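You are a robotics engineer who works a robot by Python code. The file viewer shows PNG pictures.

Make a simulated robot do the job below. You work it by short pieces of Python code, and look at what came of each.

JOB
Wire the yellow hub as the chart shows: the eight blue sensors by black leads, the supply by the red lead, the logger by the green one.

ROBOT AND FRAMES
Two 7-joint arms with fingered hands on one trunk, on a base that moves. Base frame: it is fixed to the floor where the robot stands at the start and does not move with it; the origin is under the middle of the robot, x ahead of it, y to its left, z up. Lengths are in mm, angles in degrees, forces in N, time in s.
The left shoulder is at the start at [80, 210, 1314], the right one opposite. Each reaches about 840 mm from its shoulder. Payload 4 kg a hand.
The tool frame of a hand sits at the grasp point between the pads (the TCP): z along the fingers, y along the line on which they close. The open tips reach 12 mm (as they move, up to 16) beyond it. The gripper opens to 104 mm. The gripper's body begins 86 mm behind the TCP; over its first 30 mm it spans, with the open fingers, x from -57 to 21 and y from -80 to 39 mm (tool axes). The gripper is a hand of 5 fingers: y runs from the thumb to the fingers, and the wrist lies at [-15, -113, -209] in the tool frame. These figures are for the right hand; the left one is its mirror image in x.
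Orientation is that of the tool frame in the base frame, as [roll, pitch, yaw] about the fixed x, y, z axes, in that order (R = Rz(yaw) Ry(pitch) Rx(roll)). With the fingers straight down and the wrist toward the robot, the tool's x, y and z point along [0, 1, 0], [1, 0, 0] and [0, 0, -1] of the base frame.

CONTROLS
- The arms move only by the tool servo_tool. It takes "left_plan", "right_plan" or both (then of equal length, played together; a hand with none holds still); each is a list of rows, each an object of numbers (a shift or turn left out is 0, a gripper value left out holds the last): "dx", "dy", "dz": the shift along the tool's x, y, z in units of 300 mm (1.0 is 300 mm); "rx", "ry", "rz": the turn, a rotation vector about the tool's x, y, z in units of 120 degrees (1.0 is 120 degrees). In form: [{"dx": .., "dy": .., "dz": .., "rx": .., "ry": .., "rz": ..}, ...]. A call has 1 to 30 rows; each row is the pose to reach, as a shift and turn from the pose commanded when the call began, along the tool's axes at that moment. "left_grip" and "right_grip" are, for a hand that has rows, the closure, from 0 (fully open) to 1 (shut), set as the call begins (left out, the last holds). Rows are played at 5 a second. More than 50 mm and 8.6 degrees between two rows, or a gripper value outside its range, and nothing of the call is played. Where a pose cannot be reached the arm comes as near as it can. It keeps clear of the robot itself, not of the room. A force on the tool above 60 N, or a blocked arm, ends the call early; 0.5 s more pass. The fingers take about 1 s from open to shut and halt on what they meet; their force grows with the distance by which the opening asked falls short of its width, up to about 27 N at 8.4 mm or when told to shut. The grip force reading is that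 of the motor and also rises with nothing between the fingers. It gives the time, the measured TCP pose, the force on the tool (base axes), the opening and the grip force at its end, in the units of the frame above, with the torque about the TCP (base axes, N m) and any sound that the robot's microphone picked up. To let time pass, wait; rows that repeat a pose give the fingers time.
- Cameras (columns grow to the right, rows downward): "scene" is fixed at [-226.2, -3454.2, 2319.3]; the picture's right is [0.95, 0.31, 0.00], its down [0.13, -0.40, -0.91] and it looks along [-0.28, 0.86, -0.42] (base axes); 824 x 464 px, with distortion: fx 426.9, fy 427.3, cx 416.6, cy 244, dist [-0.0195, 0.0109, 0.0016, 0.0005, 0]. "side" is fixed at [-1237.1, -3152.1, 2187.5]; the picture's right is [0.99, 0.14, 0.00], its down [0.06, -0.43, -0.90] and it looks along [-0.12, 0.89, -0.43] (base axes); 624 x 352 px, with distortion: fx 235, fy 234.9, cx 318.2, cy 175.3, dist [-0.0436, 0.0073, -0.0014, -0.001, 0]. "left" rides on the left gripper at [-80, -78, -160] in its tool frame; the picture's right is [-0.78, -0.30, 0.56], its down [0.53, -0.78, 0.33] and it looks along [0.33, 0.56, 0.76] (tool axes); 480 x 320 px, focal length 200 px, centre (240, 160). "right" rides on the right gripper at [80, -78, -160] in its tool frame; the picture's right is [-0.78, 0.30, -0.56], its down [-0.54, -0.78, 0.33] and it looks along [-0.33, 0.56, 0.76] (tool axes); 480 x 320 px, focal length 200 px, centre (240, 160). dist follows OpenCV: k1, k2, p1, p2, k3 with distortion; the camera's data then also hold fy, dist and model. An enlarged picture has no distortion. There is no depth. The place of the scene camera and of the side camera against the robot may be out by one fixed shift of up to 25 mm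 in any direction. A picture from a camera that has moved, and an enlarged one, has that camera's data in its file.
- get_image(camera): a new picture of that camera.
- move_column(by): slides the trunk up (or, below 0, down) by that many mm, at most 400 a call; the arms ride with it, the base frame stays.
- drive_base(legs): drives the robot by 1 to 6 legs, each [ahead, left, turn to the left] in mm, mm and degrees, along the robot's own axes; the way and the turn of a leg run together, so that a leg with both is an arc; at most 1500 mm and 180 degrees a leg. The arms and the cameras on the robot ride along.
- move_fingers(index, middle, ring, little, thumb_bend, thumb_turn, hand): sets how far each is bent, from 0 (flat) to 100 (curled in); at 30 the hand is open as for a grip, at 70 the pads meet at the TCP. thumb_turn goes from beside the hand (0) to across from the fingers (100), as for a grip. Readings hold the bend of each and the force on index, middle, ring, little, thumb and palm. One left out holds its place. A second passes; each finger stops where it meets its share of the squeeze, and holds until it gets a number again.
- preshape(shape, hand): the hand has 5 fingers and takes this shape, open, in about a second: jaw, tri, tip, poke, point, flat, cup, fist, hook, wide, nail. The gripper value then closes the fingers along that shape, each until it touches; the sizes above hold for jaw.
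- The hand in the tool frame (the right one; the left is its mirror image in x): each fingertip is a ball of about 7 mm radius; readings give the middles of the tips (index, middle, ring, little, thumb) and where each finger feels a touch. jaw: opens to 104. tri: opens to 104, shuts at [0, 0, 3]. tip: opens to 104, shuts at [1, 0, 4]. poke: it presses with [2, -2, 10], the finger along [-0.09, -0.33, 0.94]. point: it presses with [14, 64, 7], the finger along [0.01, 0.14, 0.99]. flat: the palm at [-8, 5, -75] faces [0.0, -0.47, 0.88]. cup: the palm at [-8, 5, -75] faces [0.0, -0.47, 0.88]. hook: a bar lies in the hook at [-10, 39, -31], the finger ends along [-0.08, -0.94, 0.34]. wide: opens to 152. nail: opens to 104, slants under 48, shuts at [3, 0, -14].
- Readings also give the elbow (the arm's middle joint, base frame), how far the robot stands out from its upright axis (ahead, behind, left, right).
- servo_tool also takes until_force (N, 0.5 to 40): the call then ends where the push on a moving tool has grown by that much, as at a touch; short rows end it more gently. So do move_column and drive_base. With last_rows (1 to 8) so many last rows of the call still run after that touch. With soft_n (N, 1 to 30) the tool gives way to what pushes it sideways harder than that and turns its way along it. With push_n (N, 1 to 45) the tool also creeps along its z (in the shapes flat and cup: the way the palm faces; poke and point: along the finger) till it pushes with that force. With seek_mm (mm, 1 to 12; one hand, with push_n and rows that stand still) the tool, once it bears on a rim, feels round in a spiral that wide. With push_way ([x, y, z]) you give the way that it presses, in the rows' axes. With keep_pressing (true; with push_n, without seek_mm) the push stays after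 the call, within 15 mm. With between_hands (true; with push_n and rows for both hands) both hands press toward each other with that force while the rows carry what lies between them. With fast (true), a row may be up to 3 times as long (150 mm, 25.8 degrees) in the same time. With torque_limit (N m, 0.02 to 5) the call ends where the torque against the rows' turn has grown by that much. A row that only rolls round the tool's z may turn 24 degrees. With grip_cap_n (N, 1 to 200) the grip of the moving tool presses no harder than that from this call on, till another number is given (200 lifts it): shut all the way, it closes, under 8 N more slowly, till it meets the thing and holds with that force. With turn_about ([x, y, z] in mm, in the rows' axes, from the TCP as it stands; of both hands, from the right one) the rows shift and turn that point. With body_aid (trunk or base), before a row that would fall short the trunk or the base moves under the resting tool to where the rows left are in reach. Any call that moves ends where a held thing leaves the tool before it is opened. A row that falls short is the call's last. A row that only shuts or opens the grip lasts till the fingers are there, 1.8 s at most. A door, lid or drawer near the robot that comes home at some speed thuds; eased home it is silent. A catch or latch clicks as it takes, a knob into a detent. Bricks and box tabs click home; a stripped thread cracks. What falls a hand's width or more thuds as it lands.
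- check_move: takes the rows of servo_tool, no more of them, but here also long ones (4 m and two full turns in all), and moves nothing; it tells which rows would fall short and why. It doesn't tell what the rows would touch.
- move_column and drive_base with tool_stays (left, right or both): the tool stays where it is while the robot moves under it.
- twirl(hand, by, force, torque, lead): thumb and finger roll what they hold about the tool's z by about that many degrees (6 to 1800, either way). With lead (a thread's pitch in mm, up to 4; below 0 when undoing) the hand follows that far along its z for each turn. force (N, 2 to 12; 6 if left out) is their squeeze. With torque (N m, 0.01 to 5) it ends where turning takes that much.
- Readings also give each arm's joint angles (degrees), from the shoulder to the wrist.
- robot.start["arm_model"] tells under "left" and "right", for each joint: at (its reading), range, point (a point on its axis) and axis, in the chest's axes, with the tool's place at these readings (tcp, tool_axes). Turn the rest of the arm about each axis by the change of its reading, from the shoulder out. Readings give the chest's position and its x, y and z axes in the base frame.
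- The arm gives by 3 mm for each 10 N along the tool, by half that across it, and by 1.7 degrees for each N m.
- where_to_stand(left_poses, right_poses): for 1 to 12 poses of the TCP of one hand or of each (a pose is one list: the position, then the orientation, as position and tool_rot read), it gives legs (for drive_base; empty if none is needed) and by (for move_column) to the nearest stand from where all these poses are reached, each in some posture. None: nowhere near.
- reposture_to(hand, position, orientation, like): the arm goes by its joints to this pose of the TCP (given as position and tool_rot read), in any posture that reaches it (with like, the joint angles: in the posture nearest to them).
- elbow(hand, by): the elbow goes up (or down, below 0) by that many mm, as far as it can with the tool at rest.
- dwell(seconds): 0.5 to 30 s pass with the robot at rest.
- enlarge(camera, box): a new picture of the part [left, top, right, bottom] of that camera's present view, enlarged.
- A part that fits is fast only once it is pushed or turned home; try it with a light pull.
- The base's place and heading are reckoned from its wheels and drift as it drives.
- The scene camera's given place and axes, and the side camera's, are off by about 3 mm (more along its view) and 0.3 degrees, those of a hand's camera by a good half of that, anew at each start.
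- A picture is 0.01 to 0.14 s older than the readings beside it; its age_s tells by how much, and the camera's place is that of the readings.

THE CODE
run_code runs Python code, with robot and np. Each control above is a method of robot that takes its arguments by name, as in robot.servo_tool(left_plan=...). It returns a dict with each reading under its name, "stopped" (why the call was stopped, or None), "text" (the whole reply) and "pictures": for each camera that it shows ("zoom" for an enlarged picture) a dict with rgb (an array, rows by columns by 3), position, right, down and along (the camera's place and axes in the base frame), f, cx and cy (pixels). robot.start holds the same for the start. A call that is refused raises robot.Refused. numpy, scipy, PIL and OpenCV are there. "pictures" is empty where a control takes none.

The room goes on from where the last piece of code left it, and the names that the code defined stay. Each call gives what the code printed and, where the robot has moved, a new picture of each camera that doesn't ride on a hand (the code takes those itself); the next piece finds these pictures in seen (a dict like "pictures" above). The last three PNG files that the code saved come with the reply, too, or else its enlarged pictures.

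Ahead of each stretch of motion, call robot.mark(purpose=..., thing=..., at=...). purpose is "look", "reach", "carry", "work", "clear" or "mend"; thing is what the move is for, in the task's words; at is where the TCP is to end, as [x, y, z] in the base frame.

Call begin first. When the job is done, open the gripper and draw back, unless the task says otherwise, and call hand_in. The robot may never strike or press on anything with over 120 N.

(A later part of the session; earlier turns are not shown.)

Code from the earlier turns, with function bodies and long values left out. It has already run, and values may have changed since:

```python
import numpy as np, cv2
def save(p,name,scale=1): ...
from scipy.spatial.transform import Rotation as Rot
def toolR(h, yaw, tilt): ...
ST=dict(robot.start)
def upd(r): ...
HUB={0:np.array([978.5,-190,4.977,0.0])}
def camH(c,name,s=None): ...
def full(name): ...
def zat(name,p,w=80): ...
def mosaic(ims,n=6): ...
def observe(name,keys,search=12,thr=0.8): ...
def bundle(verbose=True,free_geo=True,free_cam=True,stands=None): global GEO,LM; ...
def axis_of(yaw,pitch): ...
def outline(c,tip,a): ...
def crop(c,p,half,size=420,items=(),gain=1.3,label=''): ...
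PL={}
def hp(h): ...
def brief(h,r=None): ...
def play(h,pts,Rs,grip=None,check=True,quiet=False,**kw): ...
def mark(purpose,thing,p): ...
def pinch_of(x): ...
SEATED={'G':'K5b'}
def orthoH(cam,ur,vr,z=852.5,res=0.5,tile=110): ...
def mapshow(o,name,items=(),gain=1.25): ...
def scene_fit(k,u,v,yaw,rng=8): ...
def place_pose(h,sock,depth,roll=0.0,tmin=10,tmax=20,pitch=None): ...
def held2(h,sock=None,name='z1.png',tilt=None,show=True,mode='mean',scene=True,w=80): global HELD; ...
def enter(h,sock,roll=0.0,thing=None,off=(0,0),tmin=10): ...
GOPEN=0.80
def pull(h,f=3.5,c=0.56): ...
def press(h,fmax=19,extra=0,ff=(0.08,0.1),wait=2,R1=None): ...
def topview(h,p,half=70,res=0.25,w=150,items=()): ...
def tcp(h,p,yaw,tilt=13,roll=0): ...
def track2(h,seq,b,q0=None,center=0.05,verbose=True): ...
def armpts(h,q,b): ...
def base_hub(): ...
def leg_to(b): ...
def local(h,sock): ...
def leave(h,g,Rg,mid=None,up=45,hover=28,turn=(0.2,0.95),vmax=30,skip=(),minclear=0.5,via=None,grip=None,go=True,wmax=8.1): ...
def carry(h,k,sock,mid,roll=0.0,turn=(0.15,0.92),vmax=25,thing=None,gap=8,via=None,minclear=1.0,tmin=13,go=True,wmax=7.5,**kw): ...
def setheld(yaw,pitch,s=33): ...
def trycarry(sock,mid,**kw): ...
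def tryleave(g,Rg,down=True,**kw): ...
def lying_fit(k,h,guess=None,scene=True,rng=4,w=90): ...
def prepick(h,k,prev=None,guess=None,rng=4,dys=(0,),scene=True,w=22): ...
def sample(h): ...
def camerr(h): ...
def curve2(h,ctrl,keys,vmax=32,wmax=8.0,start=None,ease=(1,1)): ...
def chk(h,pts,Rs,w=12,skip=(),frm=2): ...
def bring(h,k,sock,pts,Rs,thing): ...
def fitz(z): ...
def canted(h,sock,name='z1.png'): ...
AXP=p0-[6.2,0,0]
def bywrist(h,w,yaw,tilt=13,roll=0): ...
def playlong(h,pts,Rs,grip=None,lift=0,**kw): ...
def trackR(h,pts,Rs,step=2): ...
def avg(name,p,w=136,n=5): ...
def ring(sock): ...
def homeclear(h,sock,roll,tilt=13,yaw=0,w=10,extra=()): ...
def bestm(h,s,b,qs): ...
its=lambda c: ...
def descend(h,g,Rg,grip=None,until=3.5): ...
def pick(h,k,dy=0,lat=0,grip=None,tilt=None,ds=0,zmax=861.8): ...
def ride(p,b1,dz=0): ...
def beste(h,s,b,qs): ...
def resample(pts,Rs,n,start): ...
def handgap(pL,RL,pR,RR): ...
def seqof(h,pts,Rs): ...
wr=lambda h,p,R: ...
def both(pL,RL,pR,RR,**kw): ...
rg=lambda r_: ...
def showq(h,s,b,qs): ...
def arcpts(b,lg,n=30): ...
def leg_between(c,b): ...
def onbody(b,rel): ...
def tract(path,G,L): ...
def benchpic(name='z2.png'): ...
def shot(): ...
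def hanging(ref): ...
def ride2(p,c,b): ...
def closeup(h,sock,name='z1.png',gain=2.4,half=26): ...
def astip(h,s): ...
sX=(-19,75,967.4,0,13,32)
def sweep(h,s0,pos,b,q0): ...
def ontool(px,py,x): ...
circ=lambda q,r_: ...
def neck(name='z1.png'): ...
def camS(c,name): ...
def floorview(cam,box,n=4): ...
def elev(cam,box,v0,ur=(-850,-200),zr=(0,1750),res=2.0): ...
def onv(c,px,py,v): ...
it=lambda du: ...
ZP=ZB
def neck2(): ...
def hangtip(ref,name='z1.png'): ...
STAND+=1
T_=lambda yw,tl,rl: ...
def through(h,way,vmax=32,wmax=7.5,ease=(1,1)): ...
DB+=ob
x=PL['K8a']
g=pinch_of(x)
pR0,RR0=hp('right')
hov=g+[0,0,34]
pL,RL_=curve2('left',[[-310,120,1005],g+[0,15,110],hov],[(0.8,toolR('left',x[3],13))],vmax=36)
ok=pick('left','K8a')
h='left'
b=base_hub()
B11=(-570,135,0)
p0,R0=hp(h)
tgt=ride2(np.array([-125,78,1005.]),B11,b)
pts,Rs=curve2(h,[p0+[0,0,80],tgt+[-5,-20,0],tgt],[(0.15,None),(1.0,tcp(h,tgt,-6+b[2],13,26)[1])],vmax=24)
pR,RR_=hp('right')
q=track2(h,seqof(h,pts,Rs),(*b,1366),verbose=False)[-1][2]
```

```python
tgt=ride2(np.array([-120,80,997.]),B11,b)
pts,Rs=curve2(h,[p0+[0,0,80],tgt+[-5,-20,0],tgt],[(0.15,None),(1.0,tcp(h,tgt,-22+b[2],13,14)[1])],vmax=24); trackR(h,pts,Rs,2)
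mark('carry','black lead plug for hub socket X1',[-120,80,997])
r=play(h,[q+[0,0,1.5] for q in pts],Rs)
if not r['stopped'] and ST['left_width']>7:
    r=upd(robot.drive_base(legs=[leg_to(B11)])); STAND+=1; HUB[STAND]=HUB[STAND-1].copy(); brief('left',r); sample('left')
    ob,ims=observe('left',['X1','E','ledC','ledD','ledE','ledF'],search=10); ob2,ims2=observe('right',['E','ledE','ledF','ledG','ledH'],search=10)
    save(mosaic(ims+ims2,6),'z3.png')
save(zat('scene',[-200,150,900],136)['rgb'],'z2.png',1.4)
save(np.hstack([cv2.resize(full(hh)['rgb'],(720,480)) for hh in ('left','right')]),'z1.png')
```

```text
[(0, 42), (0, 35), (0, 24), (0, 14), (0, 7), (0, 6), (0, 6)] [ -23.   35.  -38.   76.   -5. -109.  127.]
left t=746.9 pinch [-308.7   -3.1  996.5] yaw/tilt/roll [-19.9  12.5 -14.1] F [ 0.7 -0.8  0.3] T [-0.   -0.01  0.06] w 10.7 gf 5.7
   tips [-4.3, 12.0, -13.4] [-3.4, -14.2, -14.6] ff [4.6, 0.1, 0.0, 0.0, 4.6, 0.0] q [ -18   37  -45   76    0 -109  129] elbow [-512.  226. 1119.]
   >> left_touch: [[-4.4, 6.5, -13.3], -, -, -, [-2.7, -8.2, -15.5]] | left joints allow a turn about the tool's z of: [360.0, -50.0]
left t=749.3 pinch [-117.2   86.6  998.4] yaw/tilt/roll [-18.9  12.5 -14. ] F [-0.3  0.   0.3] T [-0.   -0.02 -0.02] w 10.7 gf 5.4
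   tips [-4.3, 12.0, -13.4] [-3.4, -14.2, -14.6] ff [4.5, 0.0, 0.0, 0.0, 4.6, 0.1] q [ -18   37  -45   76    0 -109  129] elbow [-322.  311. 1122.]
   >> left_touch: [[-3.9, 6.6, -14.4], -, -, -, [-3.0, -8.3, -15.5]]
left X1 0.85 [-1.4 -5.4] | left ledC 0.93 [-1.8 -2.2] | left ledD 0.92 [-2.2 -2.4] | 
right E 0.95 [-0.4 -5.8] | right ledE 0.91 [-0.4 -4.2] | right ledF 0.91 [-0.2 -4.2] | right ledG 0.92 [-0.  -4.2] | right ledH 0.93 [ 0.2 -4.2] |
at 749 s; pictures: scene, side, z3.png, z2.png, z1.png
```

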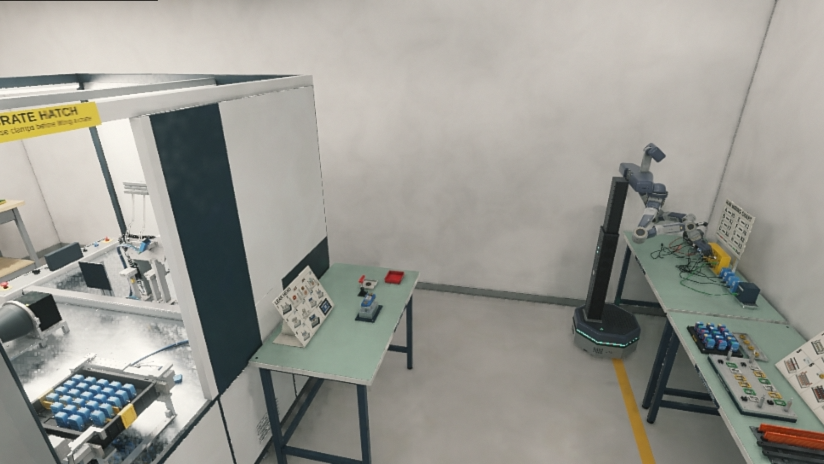

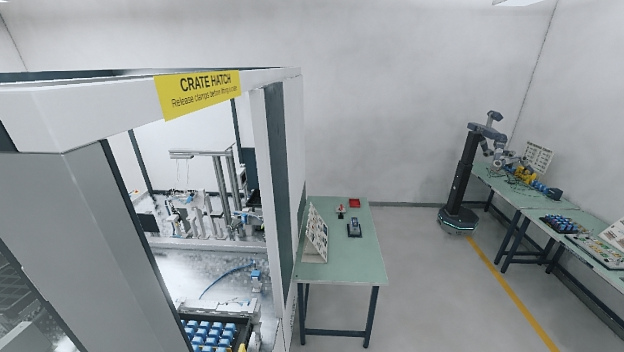

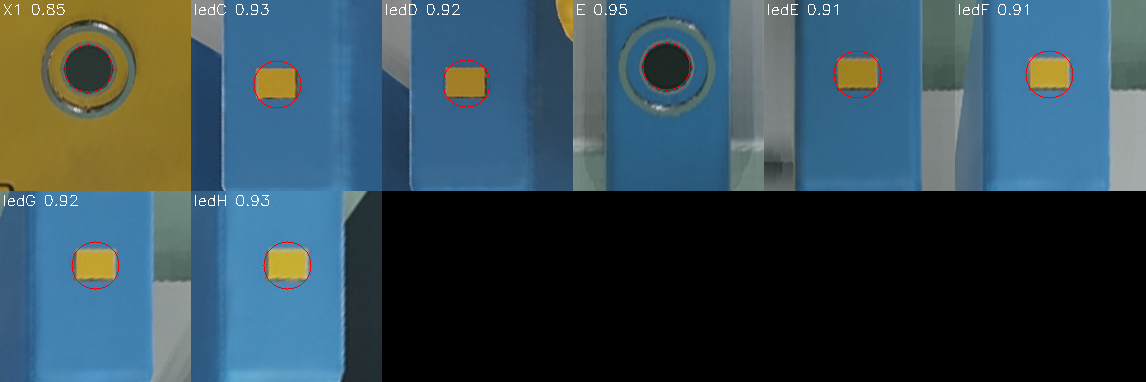

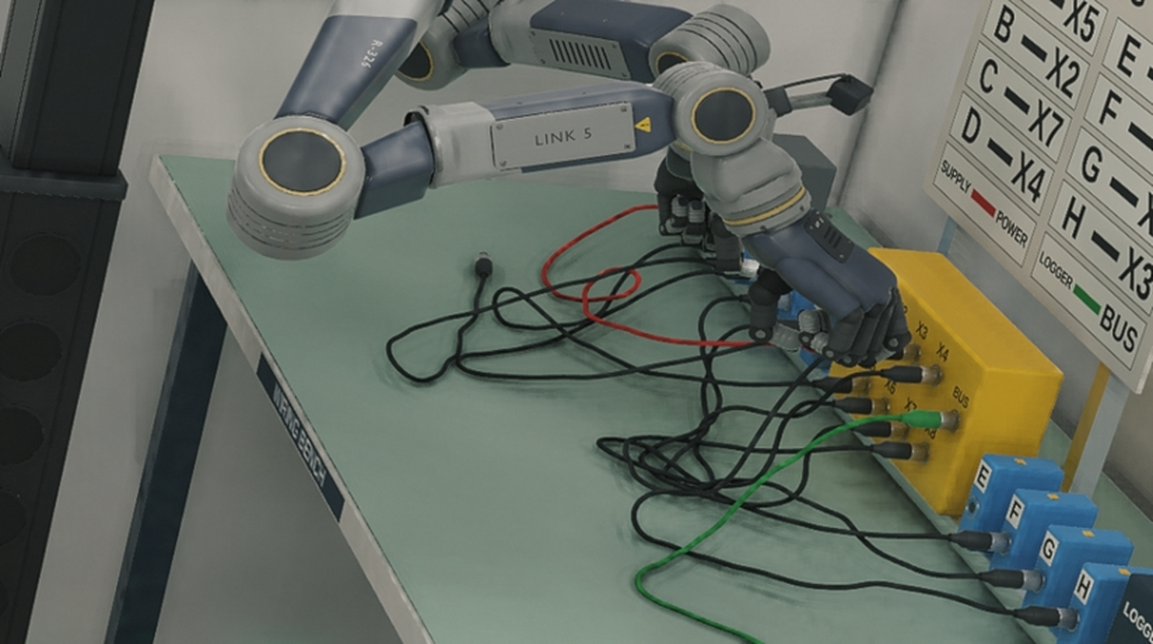

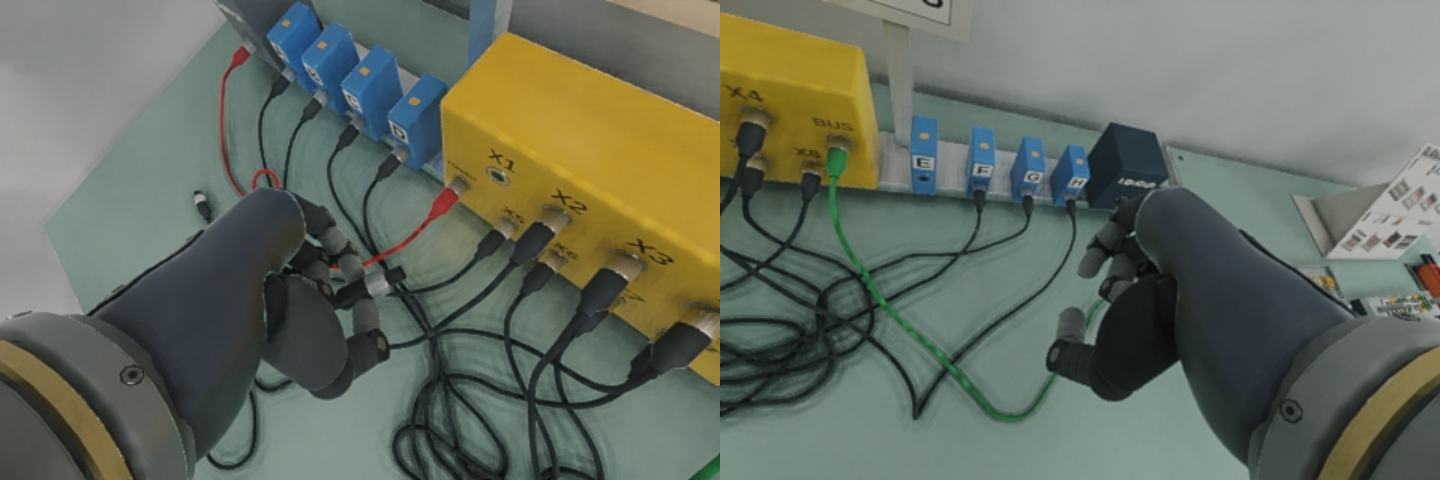

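```python
DB+=ob+ob2; bundle(free_geo=False,verbose=False); print(base_hub(),HUB[STAND]); h='left'
held2(h,scene=False,name='z3.png')
e,Re=place_pose(h,'X1',-10,32,12); print(e.round(1),np.round(seqof(h,[e],[Re])[0][3:],1)); p0,R0=hp(h)
pts,Rs=curve2(h,[e+[-40,0,12],e],[(0.8,Re)],vmax=18,wmax=6); trackR(h,pts,Rs,2)
n,pc,txt=chk(h,pts,Rs,skip=('K8a',)); print(n,pc,txt)
if pc[0][0]>4 and HELD['good']>0.5:
    mark('carry','black lead plug for hub socket X1',e+[18,0,0])
    r=play(h,[q+[0,0,0.5] for q in pts],Rs,grip=1.0,grip_cap_n=13); sample(h); sh=local(h,'X1'); held2(h,'X1',shift=sh); print(camerr(h).round(1))
```

```text
[-565.75675316  132.93175288    0.51127096] [ 985.62759079 -166.40614482    6.98872904    0.        ]
held: tip [-91.2  72.1 998.5] yaw,pitch [-22.6   0.3] good 0.76 grip pt [-0.9  0.3] s 31.5 in-hand yaw,pitch [-0.5 12.7]  
[-41.6  76.  967.3] [ 0.6 12.4 32. ]
[(0, 5), (0, 8), (0, 13), (0, 19), (0, 21), (0, 21)] [-23.  41. -24.  59.   5. -94. 140.]
9 [(15.1, 'in X2', 'thumb mid', 8), (19.8, 'in POWER', 'index mid', 8)] every row is in reach
left t=751.6 pinch [-39.3  75.5 966.9] yaw/tilt/roll [  7.   10.4 -32.2] F [-0.5  0.3 -0.1] T [ 0.01  0.01 -0.01] w 10.7 gf 6.4
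   tips [-4.3, 12.0, -13.4] [-3.4, -14.2, -14.6] ff [4.6, 0.0, 0.0, 0.0, 4.5, 0.0] q [-20  43 -30  57   9 -92 141] elbow [-306.  293. 1138.]
   >> left_touch: [[-4.0, 7.2, -12.9], -, -, -, [-2.1, -7.6, -14.7]] | left joints allow a turn about the tool's z of: [360.0, -60.0]
ledD [0.  1.4] | ledC [0.2 1.4] | left X7 [-0.7  1.9] 0.20 | left D [-0.4  1.7] 0.30 | left X4 [-0.6  3.1] 0.17 | left X6 [-4.   2.8] 0.09 | left X3 [-0.7  0.1] 0.27 | left X5 [-0.8  1.6] 0.22 | left X2 [-0.5  1.2] 0.30 | left POWER [-0.3  1.1] 0.19 | 
local shift [ 0.3 -1.3]
held: tip [ -8.3  74.3 968.1] yaw,pitch [-0.4  0.7] good 0.80 grip pt [-0.1 -0.9] s 30.9 in-hand yaw,pitch [-1.  12.1] scene: -3.5 along the ray (score 0.08) unused tip-socket [-8.3 -0.8  0.6]
[0.2 0.7 0.4]
at 752 s; pictures: scene, side, z3.png, z1.png
```

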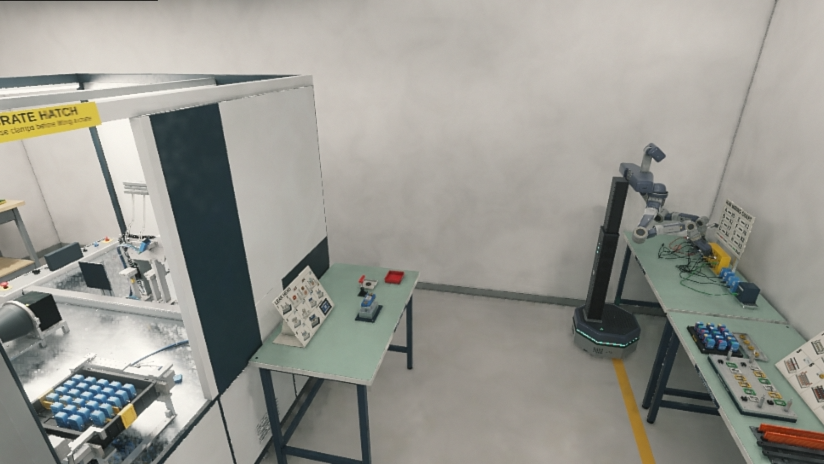

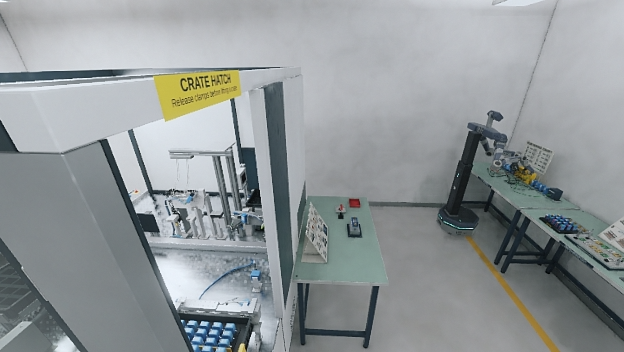

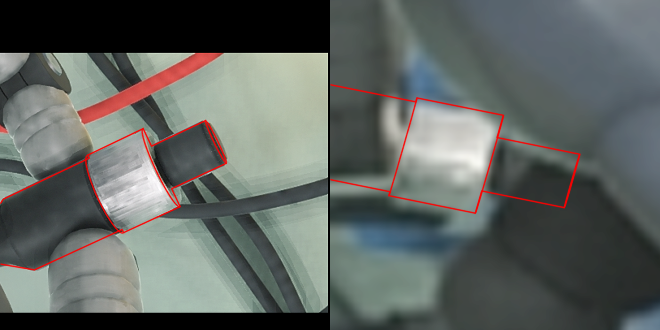

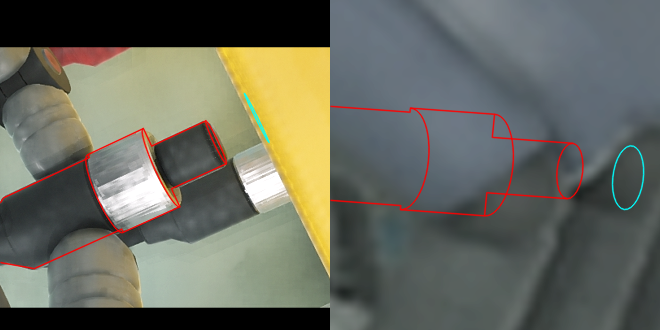

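```python
d=enter(h,'X1',roll=32,tmin=12,thing='black plug into hub socket X1')
x=canted(h,'X1')
```

```text
clearance at home [(8.9, 'hub', 'thumb tip'), (11.0, 'in X2', 'thumb mid'), (16.8, 'in POWER', 'index mid')]
left t=753.7 pinch [-27.6  76.3 966.9] yaw/tilt/roll [  7.6   9.8 -31.8] F [-4.  -0.  -0.1] T [-0.06 -0.06  0.03] w 8.9 gf 12.7
   tips [-3.8, 11.1, -14.5] [-3.5, -13.6, -15.8] ff [8.0, 0.1, 0.0, 0.0, 7.7, 0.0] q [-20  46 -29  52  10 -91 140] elbow [-300.  286. 1145.]
   >> left_touch: [[-4.6, 7.3, -14.8], -, -, -, [-3.6, -7.8, -14.9]] | left joints allow a turn about the tool's z of: [360.0, -60.0]
depth 3.5 off axis [0.2 0.2]
ledD [1.  1.6] | ledC [0.8 2. ] | left X7 [-1.3  1.7] 0.17 | left D [0.4 1.8] 0.31 | left X6 [-1.6  2.4] 0.06 | left X3 [ 0.3 -0.3] 0.26 | left X5 [-1.4  1.5] 0.19 | left X2 [0.5 0.9] 0.26 | left POWER [0.5 1.1] 0.17 | 
local shift [-0.7 -1.4]
depth, dv, yaw, pitch [ 2.5  0.  -0.7  0.6] 0.25
at 754 s; pictures: scene, side, z1.png
```

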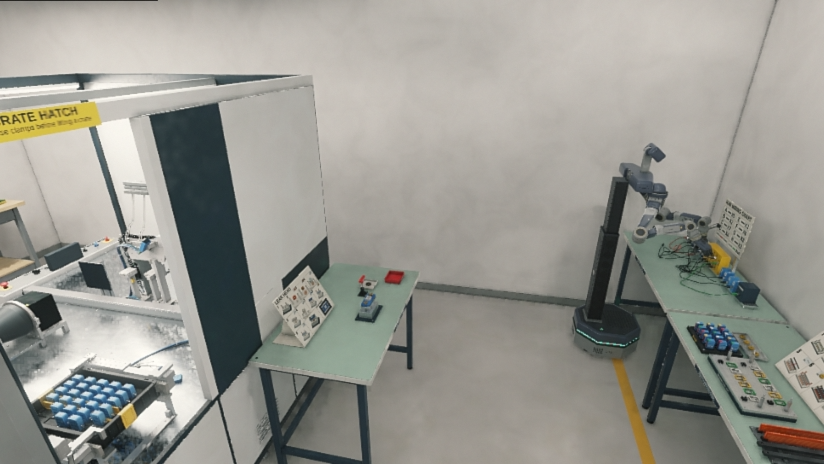

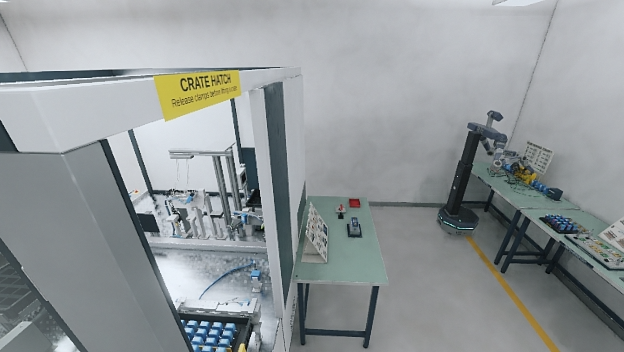

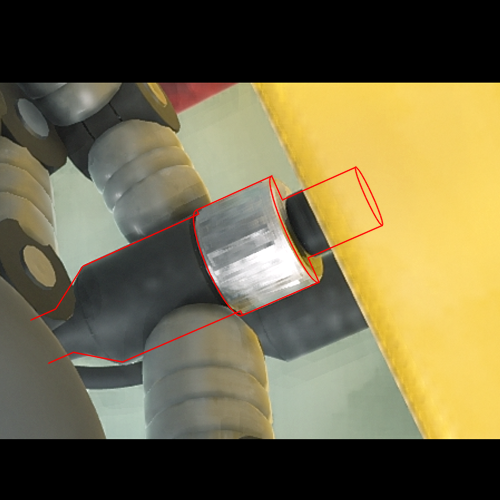

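```python
ok=press(h,fmax=19,extra=1.5); print(ok)
if ok:
    f=pull(h)
    if f>1.0 and (hp(h)[0]-AXP)[0]>9.0: SEATED['X1']='K8a'; print('SEATED')
x=canted(h,'X1')
```

```text
left t=756.4 pinch [-22.5  76.1 966.2] yaw/tilt/roll [  7.9   9.5 -31.5] F [-6.6  0.4  1. ] T [-0.03 -0.04  0.07] w 7.7 gf 27.0
   tips [-2.9, 9.6, -14.4] [-1.2, -10.8, -16.1] ff [25.6, 0.0, 0.1, 0.0, 26.0, 0.0] q [-21  47 -29  50  10 -91 140] elbow [-295.  283. 1149.]
   >> left_touch: [[-2.4, 6.2, -13.8], -, -, -, [-1.7, -7.2, -16.5]] | left joints allow a turn about the tool's z of: [250.0, -60.0] | stopped in row 11 (left hand): the force on the tool changed by as much as was asked; the commanded pose now lies on the row's line, as far along as the tool got
depth 8.5 off axis [ 0.  -0.4]
False
ledD [0.2 1.8] | ledC [0.2 1.8] | left X7 [-2.4  2. ] 0.06 | left D [-0.2  1.9] 0.31 | left X6 [-4.   2.9] 0.06 | left X3 [-0.3  0.1] 0.26 | left X5 [-3.7  2.1] 0.07 | left X2 [-0.   1.3] 0.23 | left POWER [-3.5  1.2] 0.12 | 
local shift [-0.  -1.5]
depth, dv, yaw, pitch [ 5.6  0.  -2.6  0.8] 0.2
at 756 s; pictures: scene, side, z1.png
```

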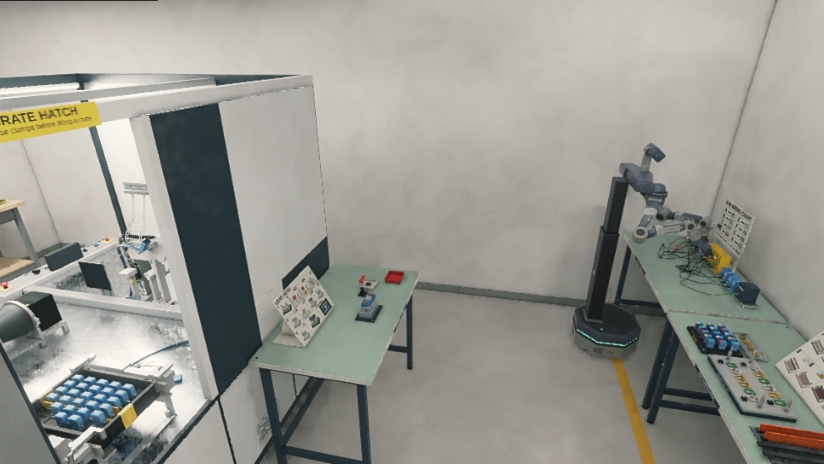

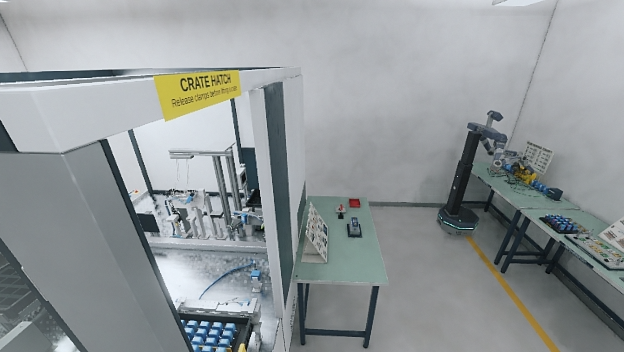

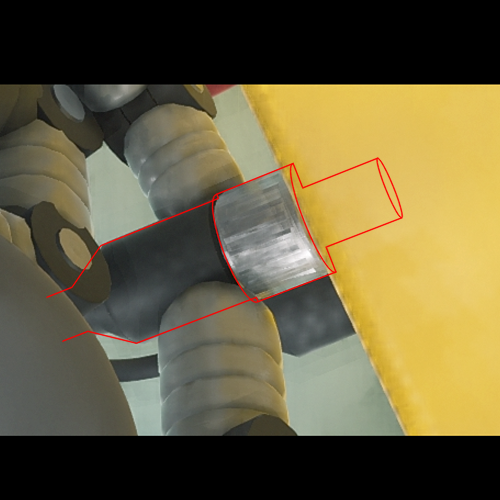

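```python
R1=Rot.from_euler('z',3,degrees=True).as_matrix()@hp(h)[1]
ok=press(h,fmax=23,extra=2.5,wait=1,R1=R1); print(ok)
if ok:
    f=pull(h)
    if f>1.0 and (hp(h)[0]-AXP)[0]>9.0: SEATED['X1']='K8a'; print('SEATED')
x=canted(h,'X1')
```

```text
left t=758.7 pinch [-14.6  75.3 967.5] yaw/tilt/roll [ 10.8   9.5 -31.5] F [-20.6   2.2   0.4] T [-0.01 -0.22  0.27] w 7.7 gf 26.8
   tips [-2.3, 10.6, -14.2] [0.5, -10.8, -16.8] ff [27.6, 0.0, 0.0, 0.1, 25.9, 0.1] q [-22  49 -28  46  10 -90 142] elbow [-288.  274. 1155.]
   >> left_touch: [[-2.7, 7.4, -14.2], -, -, -, [1.3, -5.3, -18.1]] | left joints allow a turn about the tool's z of: [230.0, -50.0] | heard: snap
depth 16.4 off axis [-0.8  0.9]
True
pull: mean force [-2.2 -0.9  0.1] moved [-5.2  2.2 -0.8] depth 11.2 []
ledD [0.8 0.4] | ledC [1.  0.6] | left X7 [0.9 2.1] 0.07 | left D [0.8 0.9] 0.31 | left X6 [-5.4  1.6] 0.05 | left X3 [ 0.5 -0.3] 0.26 | left X5 [-4.3  1. ] 0.04 | left X2 [0.8 0.7] 0.22 | left POWER [-3.9  0.3] 0.08 | 
local shift [-0.8 -0.5]
depth, dv, yaw, pitch [10.6  0.3 -2.4  0.3] 0.18
at 760 s; pictures: scene, side, z1.png
```

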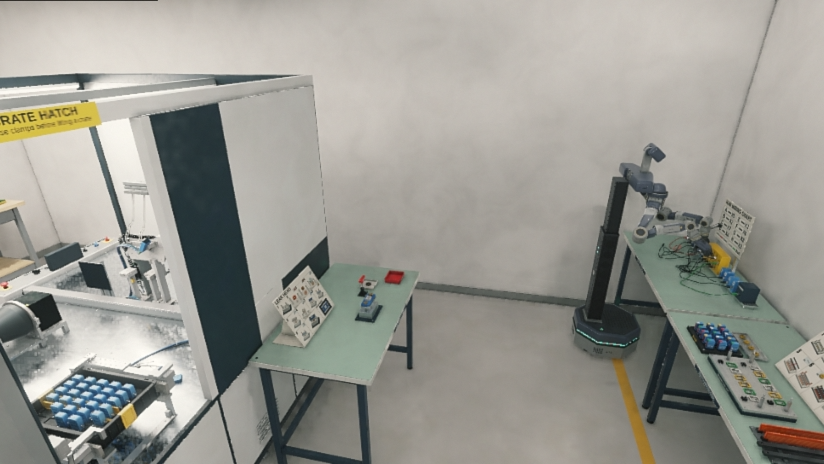

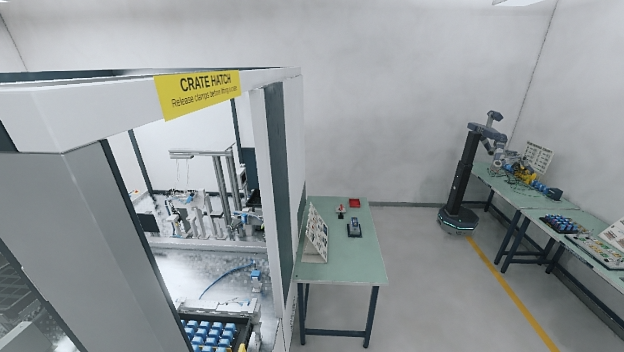

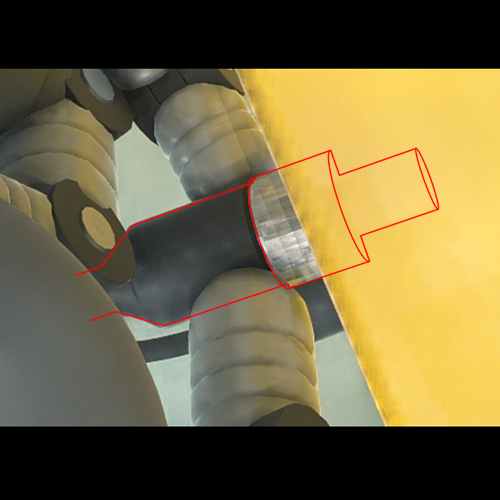

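```python
f=pull(h,f=3.5,c=0.6); x=canted(h,'X1')
if f>1.0 and x[0]>9.5: SEATED['X1']='K8a'; print('SEATED')
x=scene_fit('K8b',-215,372,75,rng=12)
cS=camH(zat('scene',x[:3],136),'scene'); a=axis_of(x[3],0); save(crop(cS,x[:3],70,500,outline(cS,x[:3]+25*a,a)),'z2.png')
o=orthoH('scene',(-460,0),(0,560),res=0.6); mapshow(o,'z3.png',gain=1.5)
```

```text
pull: mean force [ 6.9 -1.6  1.9] moved [ 0.1  0.3 -0.3] depth 11.4 []
ledD [0.  0.2] | ledC [0.  0.2] | left X7 [-2.   1.3] 0.08 | left D [-0.4  0.4] 0.31 | left X6 [-4.   0.6] 0.05 | left X3 [-0.5 -0.9] 0.27 | left X5 [-2.4  0.4] 0.05 | left X2 [-0.2  0.1] 0.22 | left POWER [-3.5 -0.1] 0.12 | 
local shift [ 0.1 -0.1]
depth, dv, yaw, pitch [10.   0.1 -2.7 -1.8] 0.19
SEATED
K8b [-204.6  368.2  857.4   70.5   -3.2] 0.28
at 762 s; pictures: scene, side, z1.png, z2.png, z3.png
```

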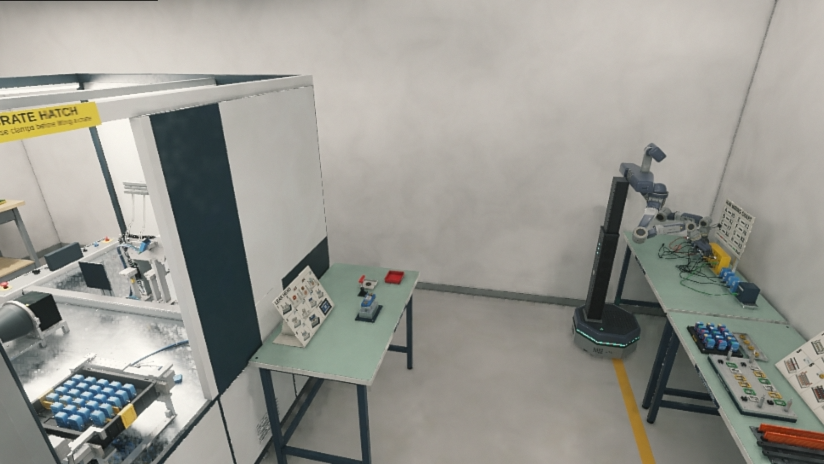

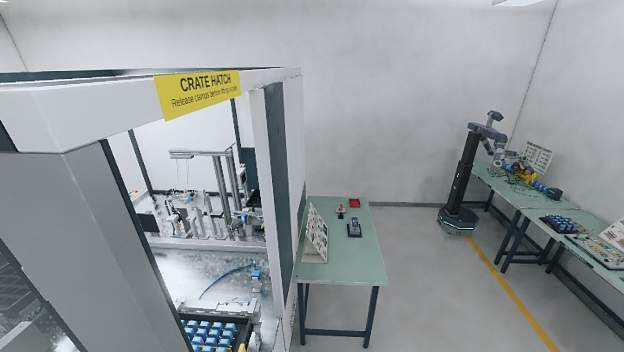

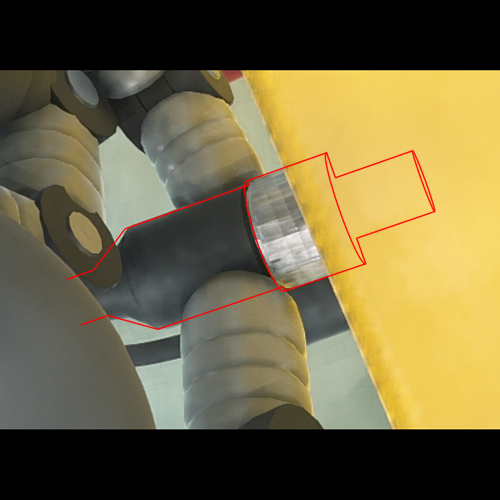

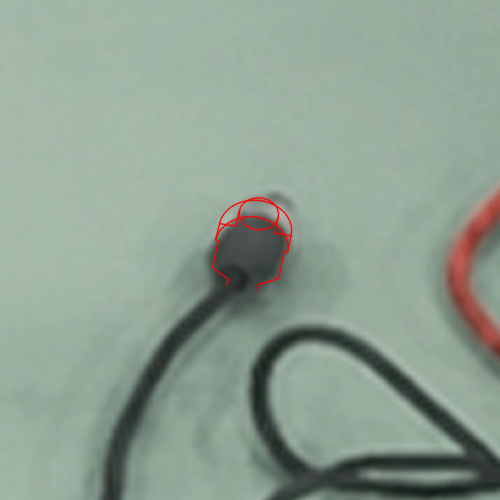

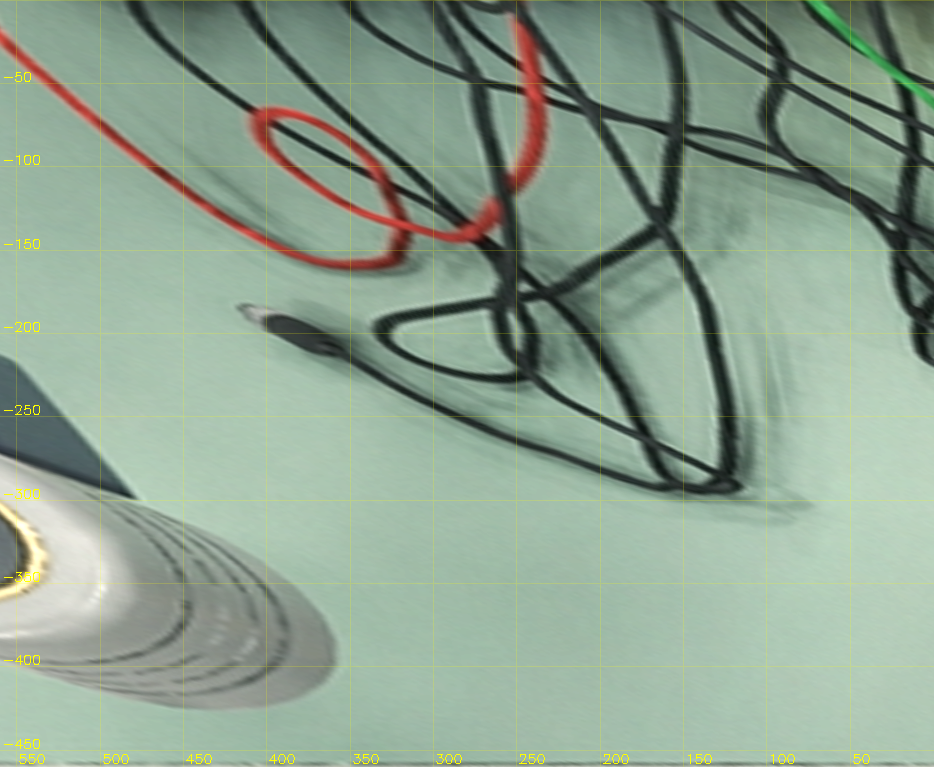

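```python
b=(*base_hub(),ST['chest position'][2]); PL['K8b']=np.array([-202,372,ZP,66,0.]); x=PL['K8b']; g=pinch_of(x)
def armgap(qL,qR):
    A=armpts('left',qL,b); B_=armpts('right',qR,b); PA=np.vstack([np.linspace(A[i],A[i+1],10) for i in range(3)]); PB=np.vstack([np.linspace(B_[i],B_[i+1],10) for i in range(3)])
    return int(np.linalg.norm(PA[:,None]-PB[None],axis=2).min()-110)
wayR=[(-215,-100,1060,68,12,0),(-225,120,1040,70,13,0),(-212,300,985,68,13,0),(*(g+[0,0,40]),66,13,0),(*g,66,13,0)]
oR=track2('right',wayR,b)
for endL in ((-20,440,1300,-70,5,-30),(-10,450,1250,-70,5,-20),(0,440,1400,-80,0,-45)):
    oL=track2('left',[(-45,100,1020,0,13,28),(-75,220,1130,-25,10,10),endL],b); print([armgap(oL[-1][2],a[2]) for a in oR],handgap(endL[:3],tcp('left',endL[:3],*endL[3:])[1],g+[0,0,40],toolR('right',66,13)))
```

```text
[-215 -100 1060   68   12    0] err 0.0 margin 11 wrist 187 [-55. -35.  51. 136.  11. -75.  46.] elbow [-596. -218. 1129.]
   [-225  120 1040   70   13    0] err 0.0 margin 21 wrist 260 [-68.  -4.  14. 121. -31. -94.  70.] elbow [-499. -109. 1068.]
   [-212  300  985   68   13    0] err 0.0 margin 25 wrist 434 [-71.  23.   4.  80. -38. -90.  90.] elbow [-450.   21. 1083.]
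   [-204.  367.  897.   66.   13.    0.] err 0.0 margin 35 wrist 537 [-72.  35.   2.  45. -41. -75. 107.] elbow [-433.   75. 1111.]
   [-204.  367.  857.   66.   13.    0.] err 0.0 margin 33 wrist 559 [-71.  37.   2.  35. -42. -69. 113.] elbow [-429.   82. 1115.]
   [ -45  100 1020    0   13   28] err 0.0 margin 9 wrist 476 [ -19.   43.  -28.   68.    5. -105.  138.] elbow [-300.  293. 1135.]
   [ -75  220 1130  -25   10   10] err 68.2 margin 0 wrist 373 [  -3.   43.  -36.   96.   -5. -115.   97.] elbow [-289.  348. 1138.]
   [ -20  440 1300  -70    5  -30] err 0.0 margin 25 wrist 281 [ 33.  44. -25. 117.   6. -90.  20.] elbow [-327.  460. 1137.]
[310, 189, 37, 5, 29] 259.40345930428913
   [ -45  100 1020    0   13   28] err 0.0 margin 9 wrist 476 [ -19.   43.  -28.   68.    5. -105.  138.] elbow [-300.  293. 1135.]
   [ -75  220 1130  -25   10   10] err 68.2 margin 0 wrist 373 [  -3.   43.  -36.   96.   -5. -115.   97.] elbow [-289.  348. 1138.]
   [ -10  450 1250  -70    5  -20] err 0.0 margin 23 wrist 312 [ 36.  43. -28. 110.  11. -91.  21.] elbow [-335.  468. 1136.]
[310, 192, 44, 13, 35] 253.6548788822742
   [ -45  100 1020    0   13   28] err 0.0 margin 9 wrist 476 [ -19.   43.  -28.   68.    5. -105.  138.] elbow [-300.  293. 1135.]
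   [ -75  220 1130  -25   10   10] err 68.2 margin 0 wrist 373 [  -3.   43.  -36.   96.   -5. -115.   97.] elbow [-289.  348. 1138.]
   [   0  440 1400  -80    0  -45] err 0.0 margin 32 wrist 292 [ 28.  52. -15. 114.  11. -82.   9.] elbow [-288.  456. 1168.]
[310, 188, 38, 28, 55] 305.4356503328291
at 762 s; pictures: none, as the robot has not moved
```

```python
h='left'; p0,R0=hp(h); print(np.round(seqof(h,[p0],[R0])[0],1)); OPT={}
for i,endL in enumerate(((20,450,1500,-85,0,-50),(60,470,1480,-80,0,-45),(-20,470,1560,-85,0,-55))):
    way=[(*(p0-R0[:,2]*38+[-10,0,0]),3,10,30),(-52,135,1050,-10,8,16),(-62,225,1150,-38,5,-10),(-45,340,1310,-65,2,-35),endL]
    pts,Rs=through(h,way,vmax=42,wmax=7.6); OPT[i]=(pts,Rs); print(chk(h,pts,Rs,w=22,frm=1))
    o=track2(h,seqof(h,pts,Rs),b,verbose=False); print([(int(a[0]),int(a[1])) for a in o],o[-1][3].round(),max(a[3][1] for a in o).round(),[armgap(o[-1][2],a[2]) for a in oR])
```

```text
[-19.7  77.8 966.4   4.   11.9  31.9]
(22, [(23.9, 'in X1', 'thumb tip', 1), (28.3, 'hub', 'thumb tip', 1)], 'every row is in reach')
[(0, 20), (0, 14), (0, 5), (0, 1), (8, 0), (23, 0), (35, 0), (42, 0), (36, 0), (18, 0), (0, 0), (0, 5), (0, 11), (0, 16), (0, 20), (0, 23), (0, 24), (0, 25), (0, 26), (0, 27), (0, 28), (0, 29)] [-216.  397. 1242.] 397.0 [310, 170, 40, 86, 122]
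(22, [(24.4, 'in X1', 'thumb tip', 1), (28.5, 'hub', 'thumb tip', 1)], 'every row is in reach')
[(0, 20), (0, 13), (0, 5), (0, 1), (9, 0), (24, 0), (36, 0), (42, 0), (35, 0), (16, 0), (0, 1), (0, 6), (0, 11), (0, 16), (0, 21), (0, 23), (0, 25), (0, 27), (0, 29), (0, 31), (0, 32), (0, 33)] [-214.  397. 1247.] 397.0 [310, 170, 43, 91, 127]
(23, [(24.4, 'in X1', 'thumb tip', 1), (28.5, 'hub', 'thumb tip', 1)], 'every row is in reach')
[(0, 20), (0, 13), (0, 5), (0, 1), (9, 0), (24, 0), (37, 0), (43, 0), (36, 0), (15, 0), (0, 1), (0, 6), (0, 12), (0, 17), (0, 20), (0, 22), (0, 23), (0, 22), (0, 22), (0, 22), (0, 22), (0, 23), (0, 23)] [-204.  417. 1285.] 417.0 [310, 183, 70, 124, 162]
at 762 s; pictures: scene, side
```

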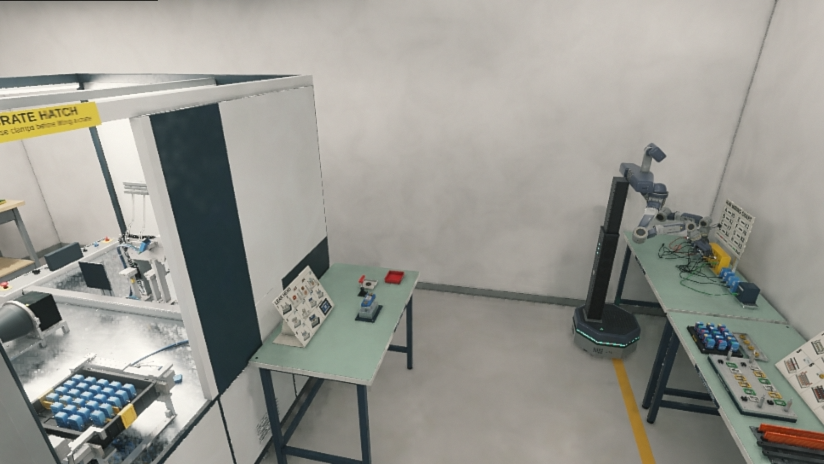

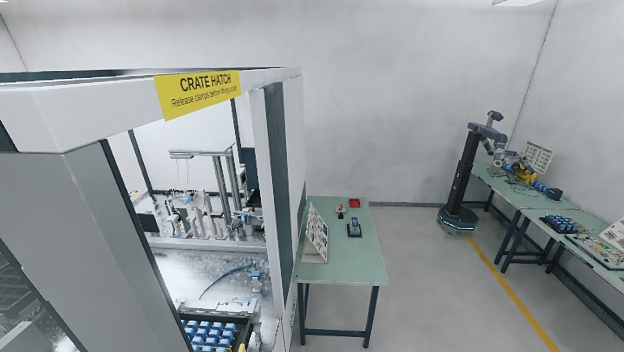

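```python
OPT={}
for i,(w1,w2,w3) in enumerate((((-52,130,1025,-6,16,22),(-62,225,1065,-35,18,0),(-50,345,1190,-66,10,-28)),((-50,135,1022,-8,18,22),(-58,240,1055,-40,20,-2),(-45,365,1180,-70,10,-28)))):
    way=[(*(p0-R0[:,2]*34+[-10,0,0]),3,13,30),w1,w2,w3,(-20,470,1550,-85,0,-55)]
    pts,Rs=through(h,way,vmax=44,wmax=7.6); OPT[i]=(pts,Rs); print(chk(h,pts,Rs,w=22,frm=1))
    o=track2(h,seqof(h,pts,Rs),b,verbose=False); print([(int(a[0]),int(a[1])) for a in o],o[-1][3].round(),max(a[3][1] for a in o).round(),[armgap(o[-1][2],a[2]) for a in oR])
```

```text
(25, [(24.5, 'in X1', 'thumb tip', 1), (29.5, 'hub', 'thumb tip', 1)], 'every row is in reach')
[(0, 20), (0, 14), (0, 8), (0, 6), (0, 5), (0, 6), (0, 7), (0, 10), (0, 13), (0, 17), (0, 22), (0, 27), (0, 29), (0, 25), (0, 22), (0, 21), (0, 20), (0, 21), (0, 23), (0, 26), (0, 30), (0, 31), (0, 32), (0, 32), (0, 33)] [-266.  531. 1276.] 531.0 [310, 201, 105, 139, 176]
(25, [(25.5, 'in X1', 'thumb tip', 1), (30.1, 'hub', 'thumb tip', 1)], 'every row is in reach')
[(0, 20), (0, 14), (0, 9), (0, 9), (0, 9), (0, 11), (0, 14), (0, 17), (0, 21), (0, 25), (0, 30), (0, 33), (0, 30), (0, 26), (0, 24), (0, 23), (0, 22), (0, 23), (0, 25), (0, 27), (0, 31), (0, 32), (0, 33), (0, 33), (0, 33)] [-269.  535. 1277.] 535.0 [310, 201, 107, 141, 177]
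at 762 s; pictures: scene, side
```

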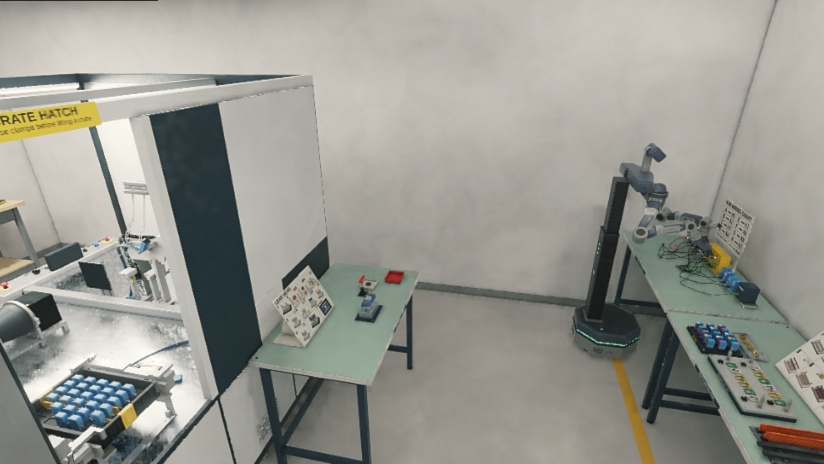

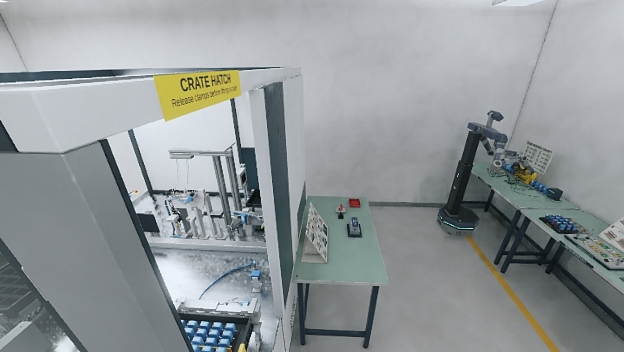

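```python
pts,Rs=OPT[1]; mark('clear','black plug in hub socket X1',pts[-1])
r=play(h,[p0,p0]+pts,[R0,R0]+Rs,grip=GOPEN)
save(zat('scene',[-200,150,900],136)['rgb'],'z2.png',1.4)
b=(*base_hub(),ST['chest position'][2]); qL=np.array(ST['left_joint angles']); print([armgap(qL,a[2]) for a in oR])
h='right'; way=[(-205,-100,1045,66,12,0),(-215,120,1020,70,13,0),(-212,290,975,68,13,0),(*(g+[-3,-6,50]),66,13,0)]
pts,Rs=through(h,way,vmax=42); print(chk(h,pts,Rs,w=22,skip=('K8b',)))
o=track2(h,seqof(h,pts,Rs),b,verbose=False); print([(int(a[0]),int(a[1])) for a in o],o[-1][3].round(),min(armgap(qL,a[2]) for a in o))
```

```text
left t=769.6 pinch [ -20.2  470.2 1547.4] yaw/tilt/roll [-84.9  -0.1  54.6] F [-0.6 -0.   1.3] T [-0.03  0.03  0.  ] w 20.6 gf 0.0
   tips [-1.6, 18.6, -12.9] [-2.2, -17.8, -15.5] ff [0.0, 0.0, 0.1, 0.1, 0.0, 0.0] q [ 52  81 -27 104  38 -74  23] elbow [-319.  587. 1304.]
   >> left joints allow a turn about the tool's z of: [80.0, -70.0]
[309, 201, 128, 171, 207]
(19, [(72.7, 'in A', 'index base', 18), (77.8, 'in B', 'index base', 18)], 'every row is in reach')
[(0, 17), (0, 21), (0, 19), (0, 16), (0, 14), (0, 14), (0, 15), (0, 17), (0, 21), (0, 25), (0, 25), (0, 23), (0, 23), (0, 23), (0, 25), (0, 29), (0, 33), (0, 36), (0, 36)] [-431.   66. 1107.] 141
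at 770 s; pictures: scene, side, z2.png
```

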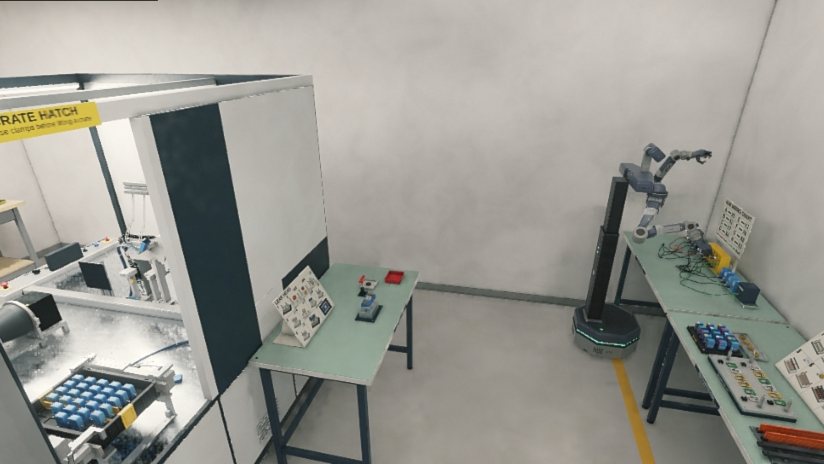

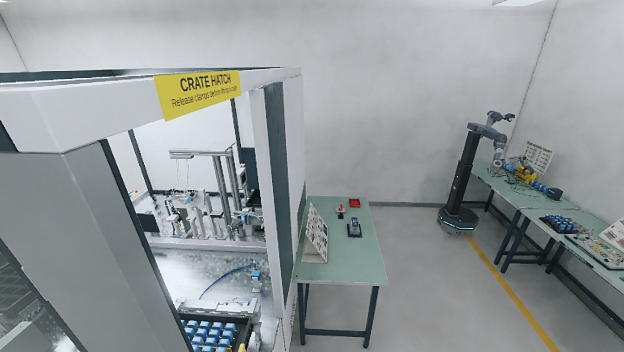

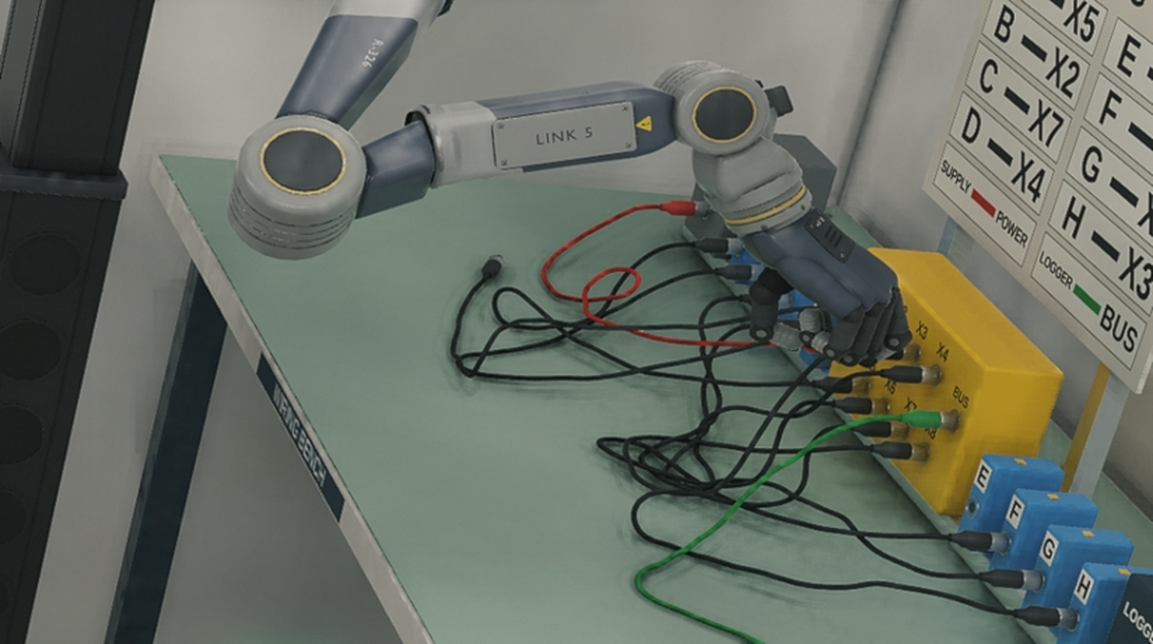

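```python
mark('reach','black lead plug for sensor E',g)
r=play(h,pts,Rs); sample(h)
c=camH(full('right'),'right')
prepick(h,'K8b',prev='X1',rng=10,scene=False)
save(topview(h,np.array([-200,350,857.]),half=90,res=0.25,w=200),'z2.png')
```

```text
right t=773.8 pinch [-207.3  359.7  906.2] yaw/tilt/roll [65.8 12.7 -0. ] F [0.3 0.2 0.8] T [ 0.01 -0.01 -0.01] w 21.0 gf 0.1
   tips [1.9, 17.4, -13.1] [1.7, -18.7, -14.7] ff [0.0, 0.0, 0.0, 0.0, 0.0, 0.0] q [-81  35  23  50 -52 -73 101] elbow [-473.   82. 1110.]
   >> right joints allow a turn about the tool's z of: [50.0, -190.0]
K8b first fit [-204.9  372.9  857.4   65.     1.7] 0.35 | hand camera [-205.   372.9  857.4   65.2    2.4] good 1.00
footprint 0 [(68.6, 'in A', 'index base'), (78.3, 'in B', 'index base'), (120.3, 'in C', 'index base')]
pinch target [-207.5  367.4  857.4]
at 774 s; pictures: scene, side, z1.png, z2.png
```

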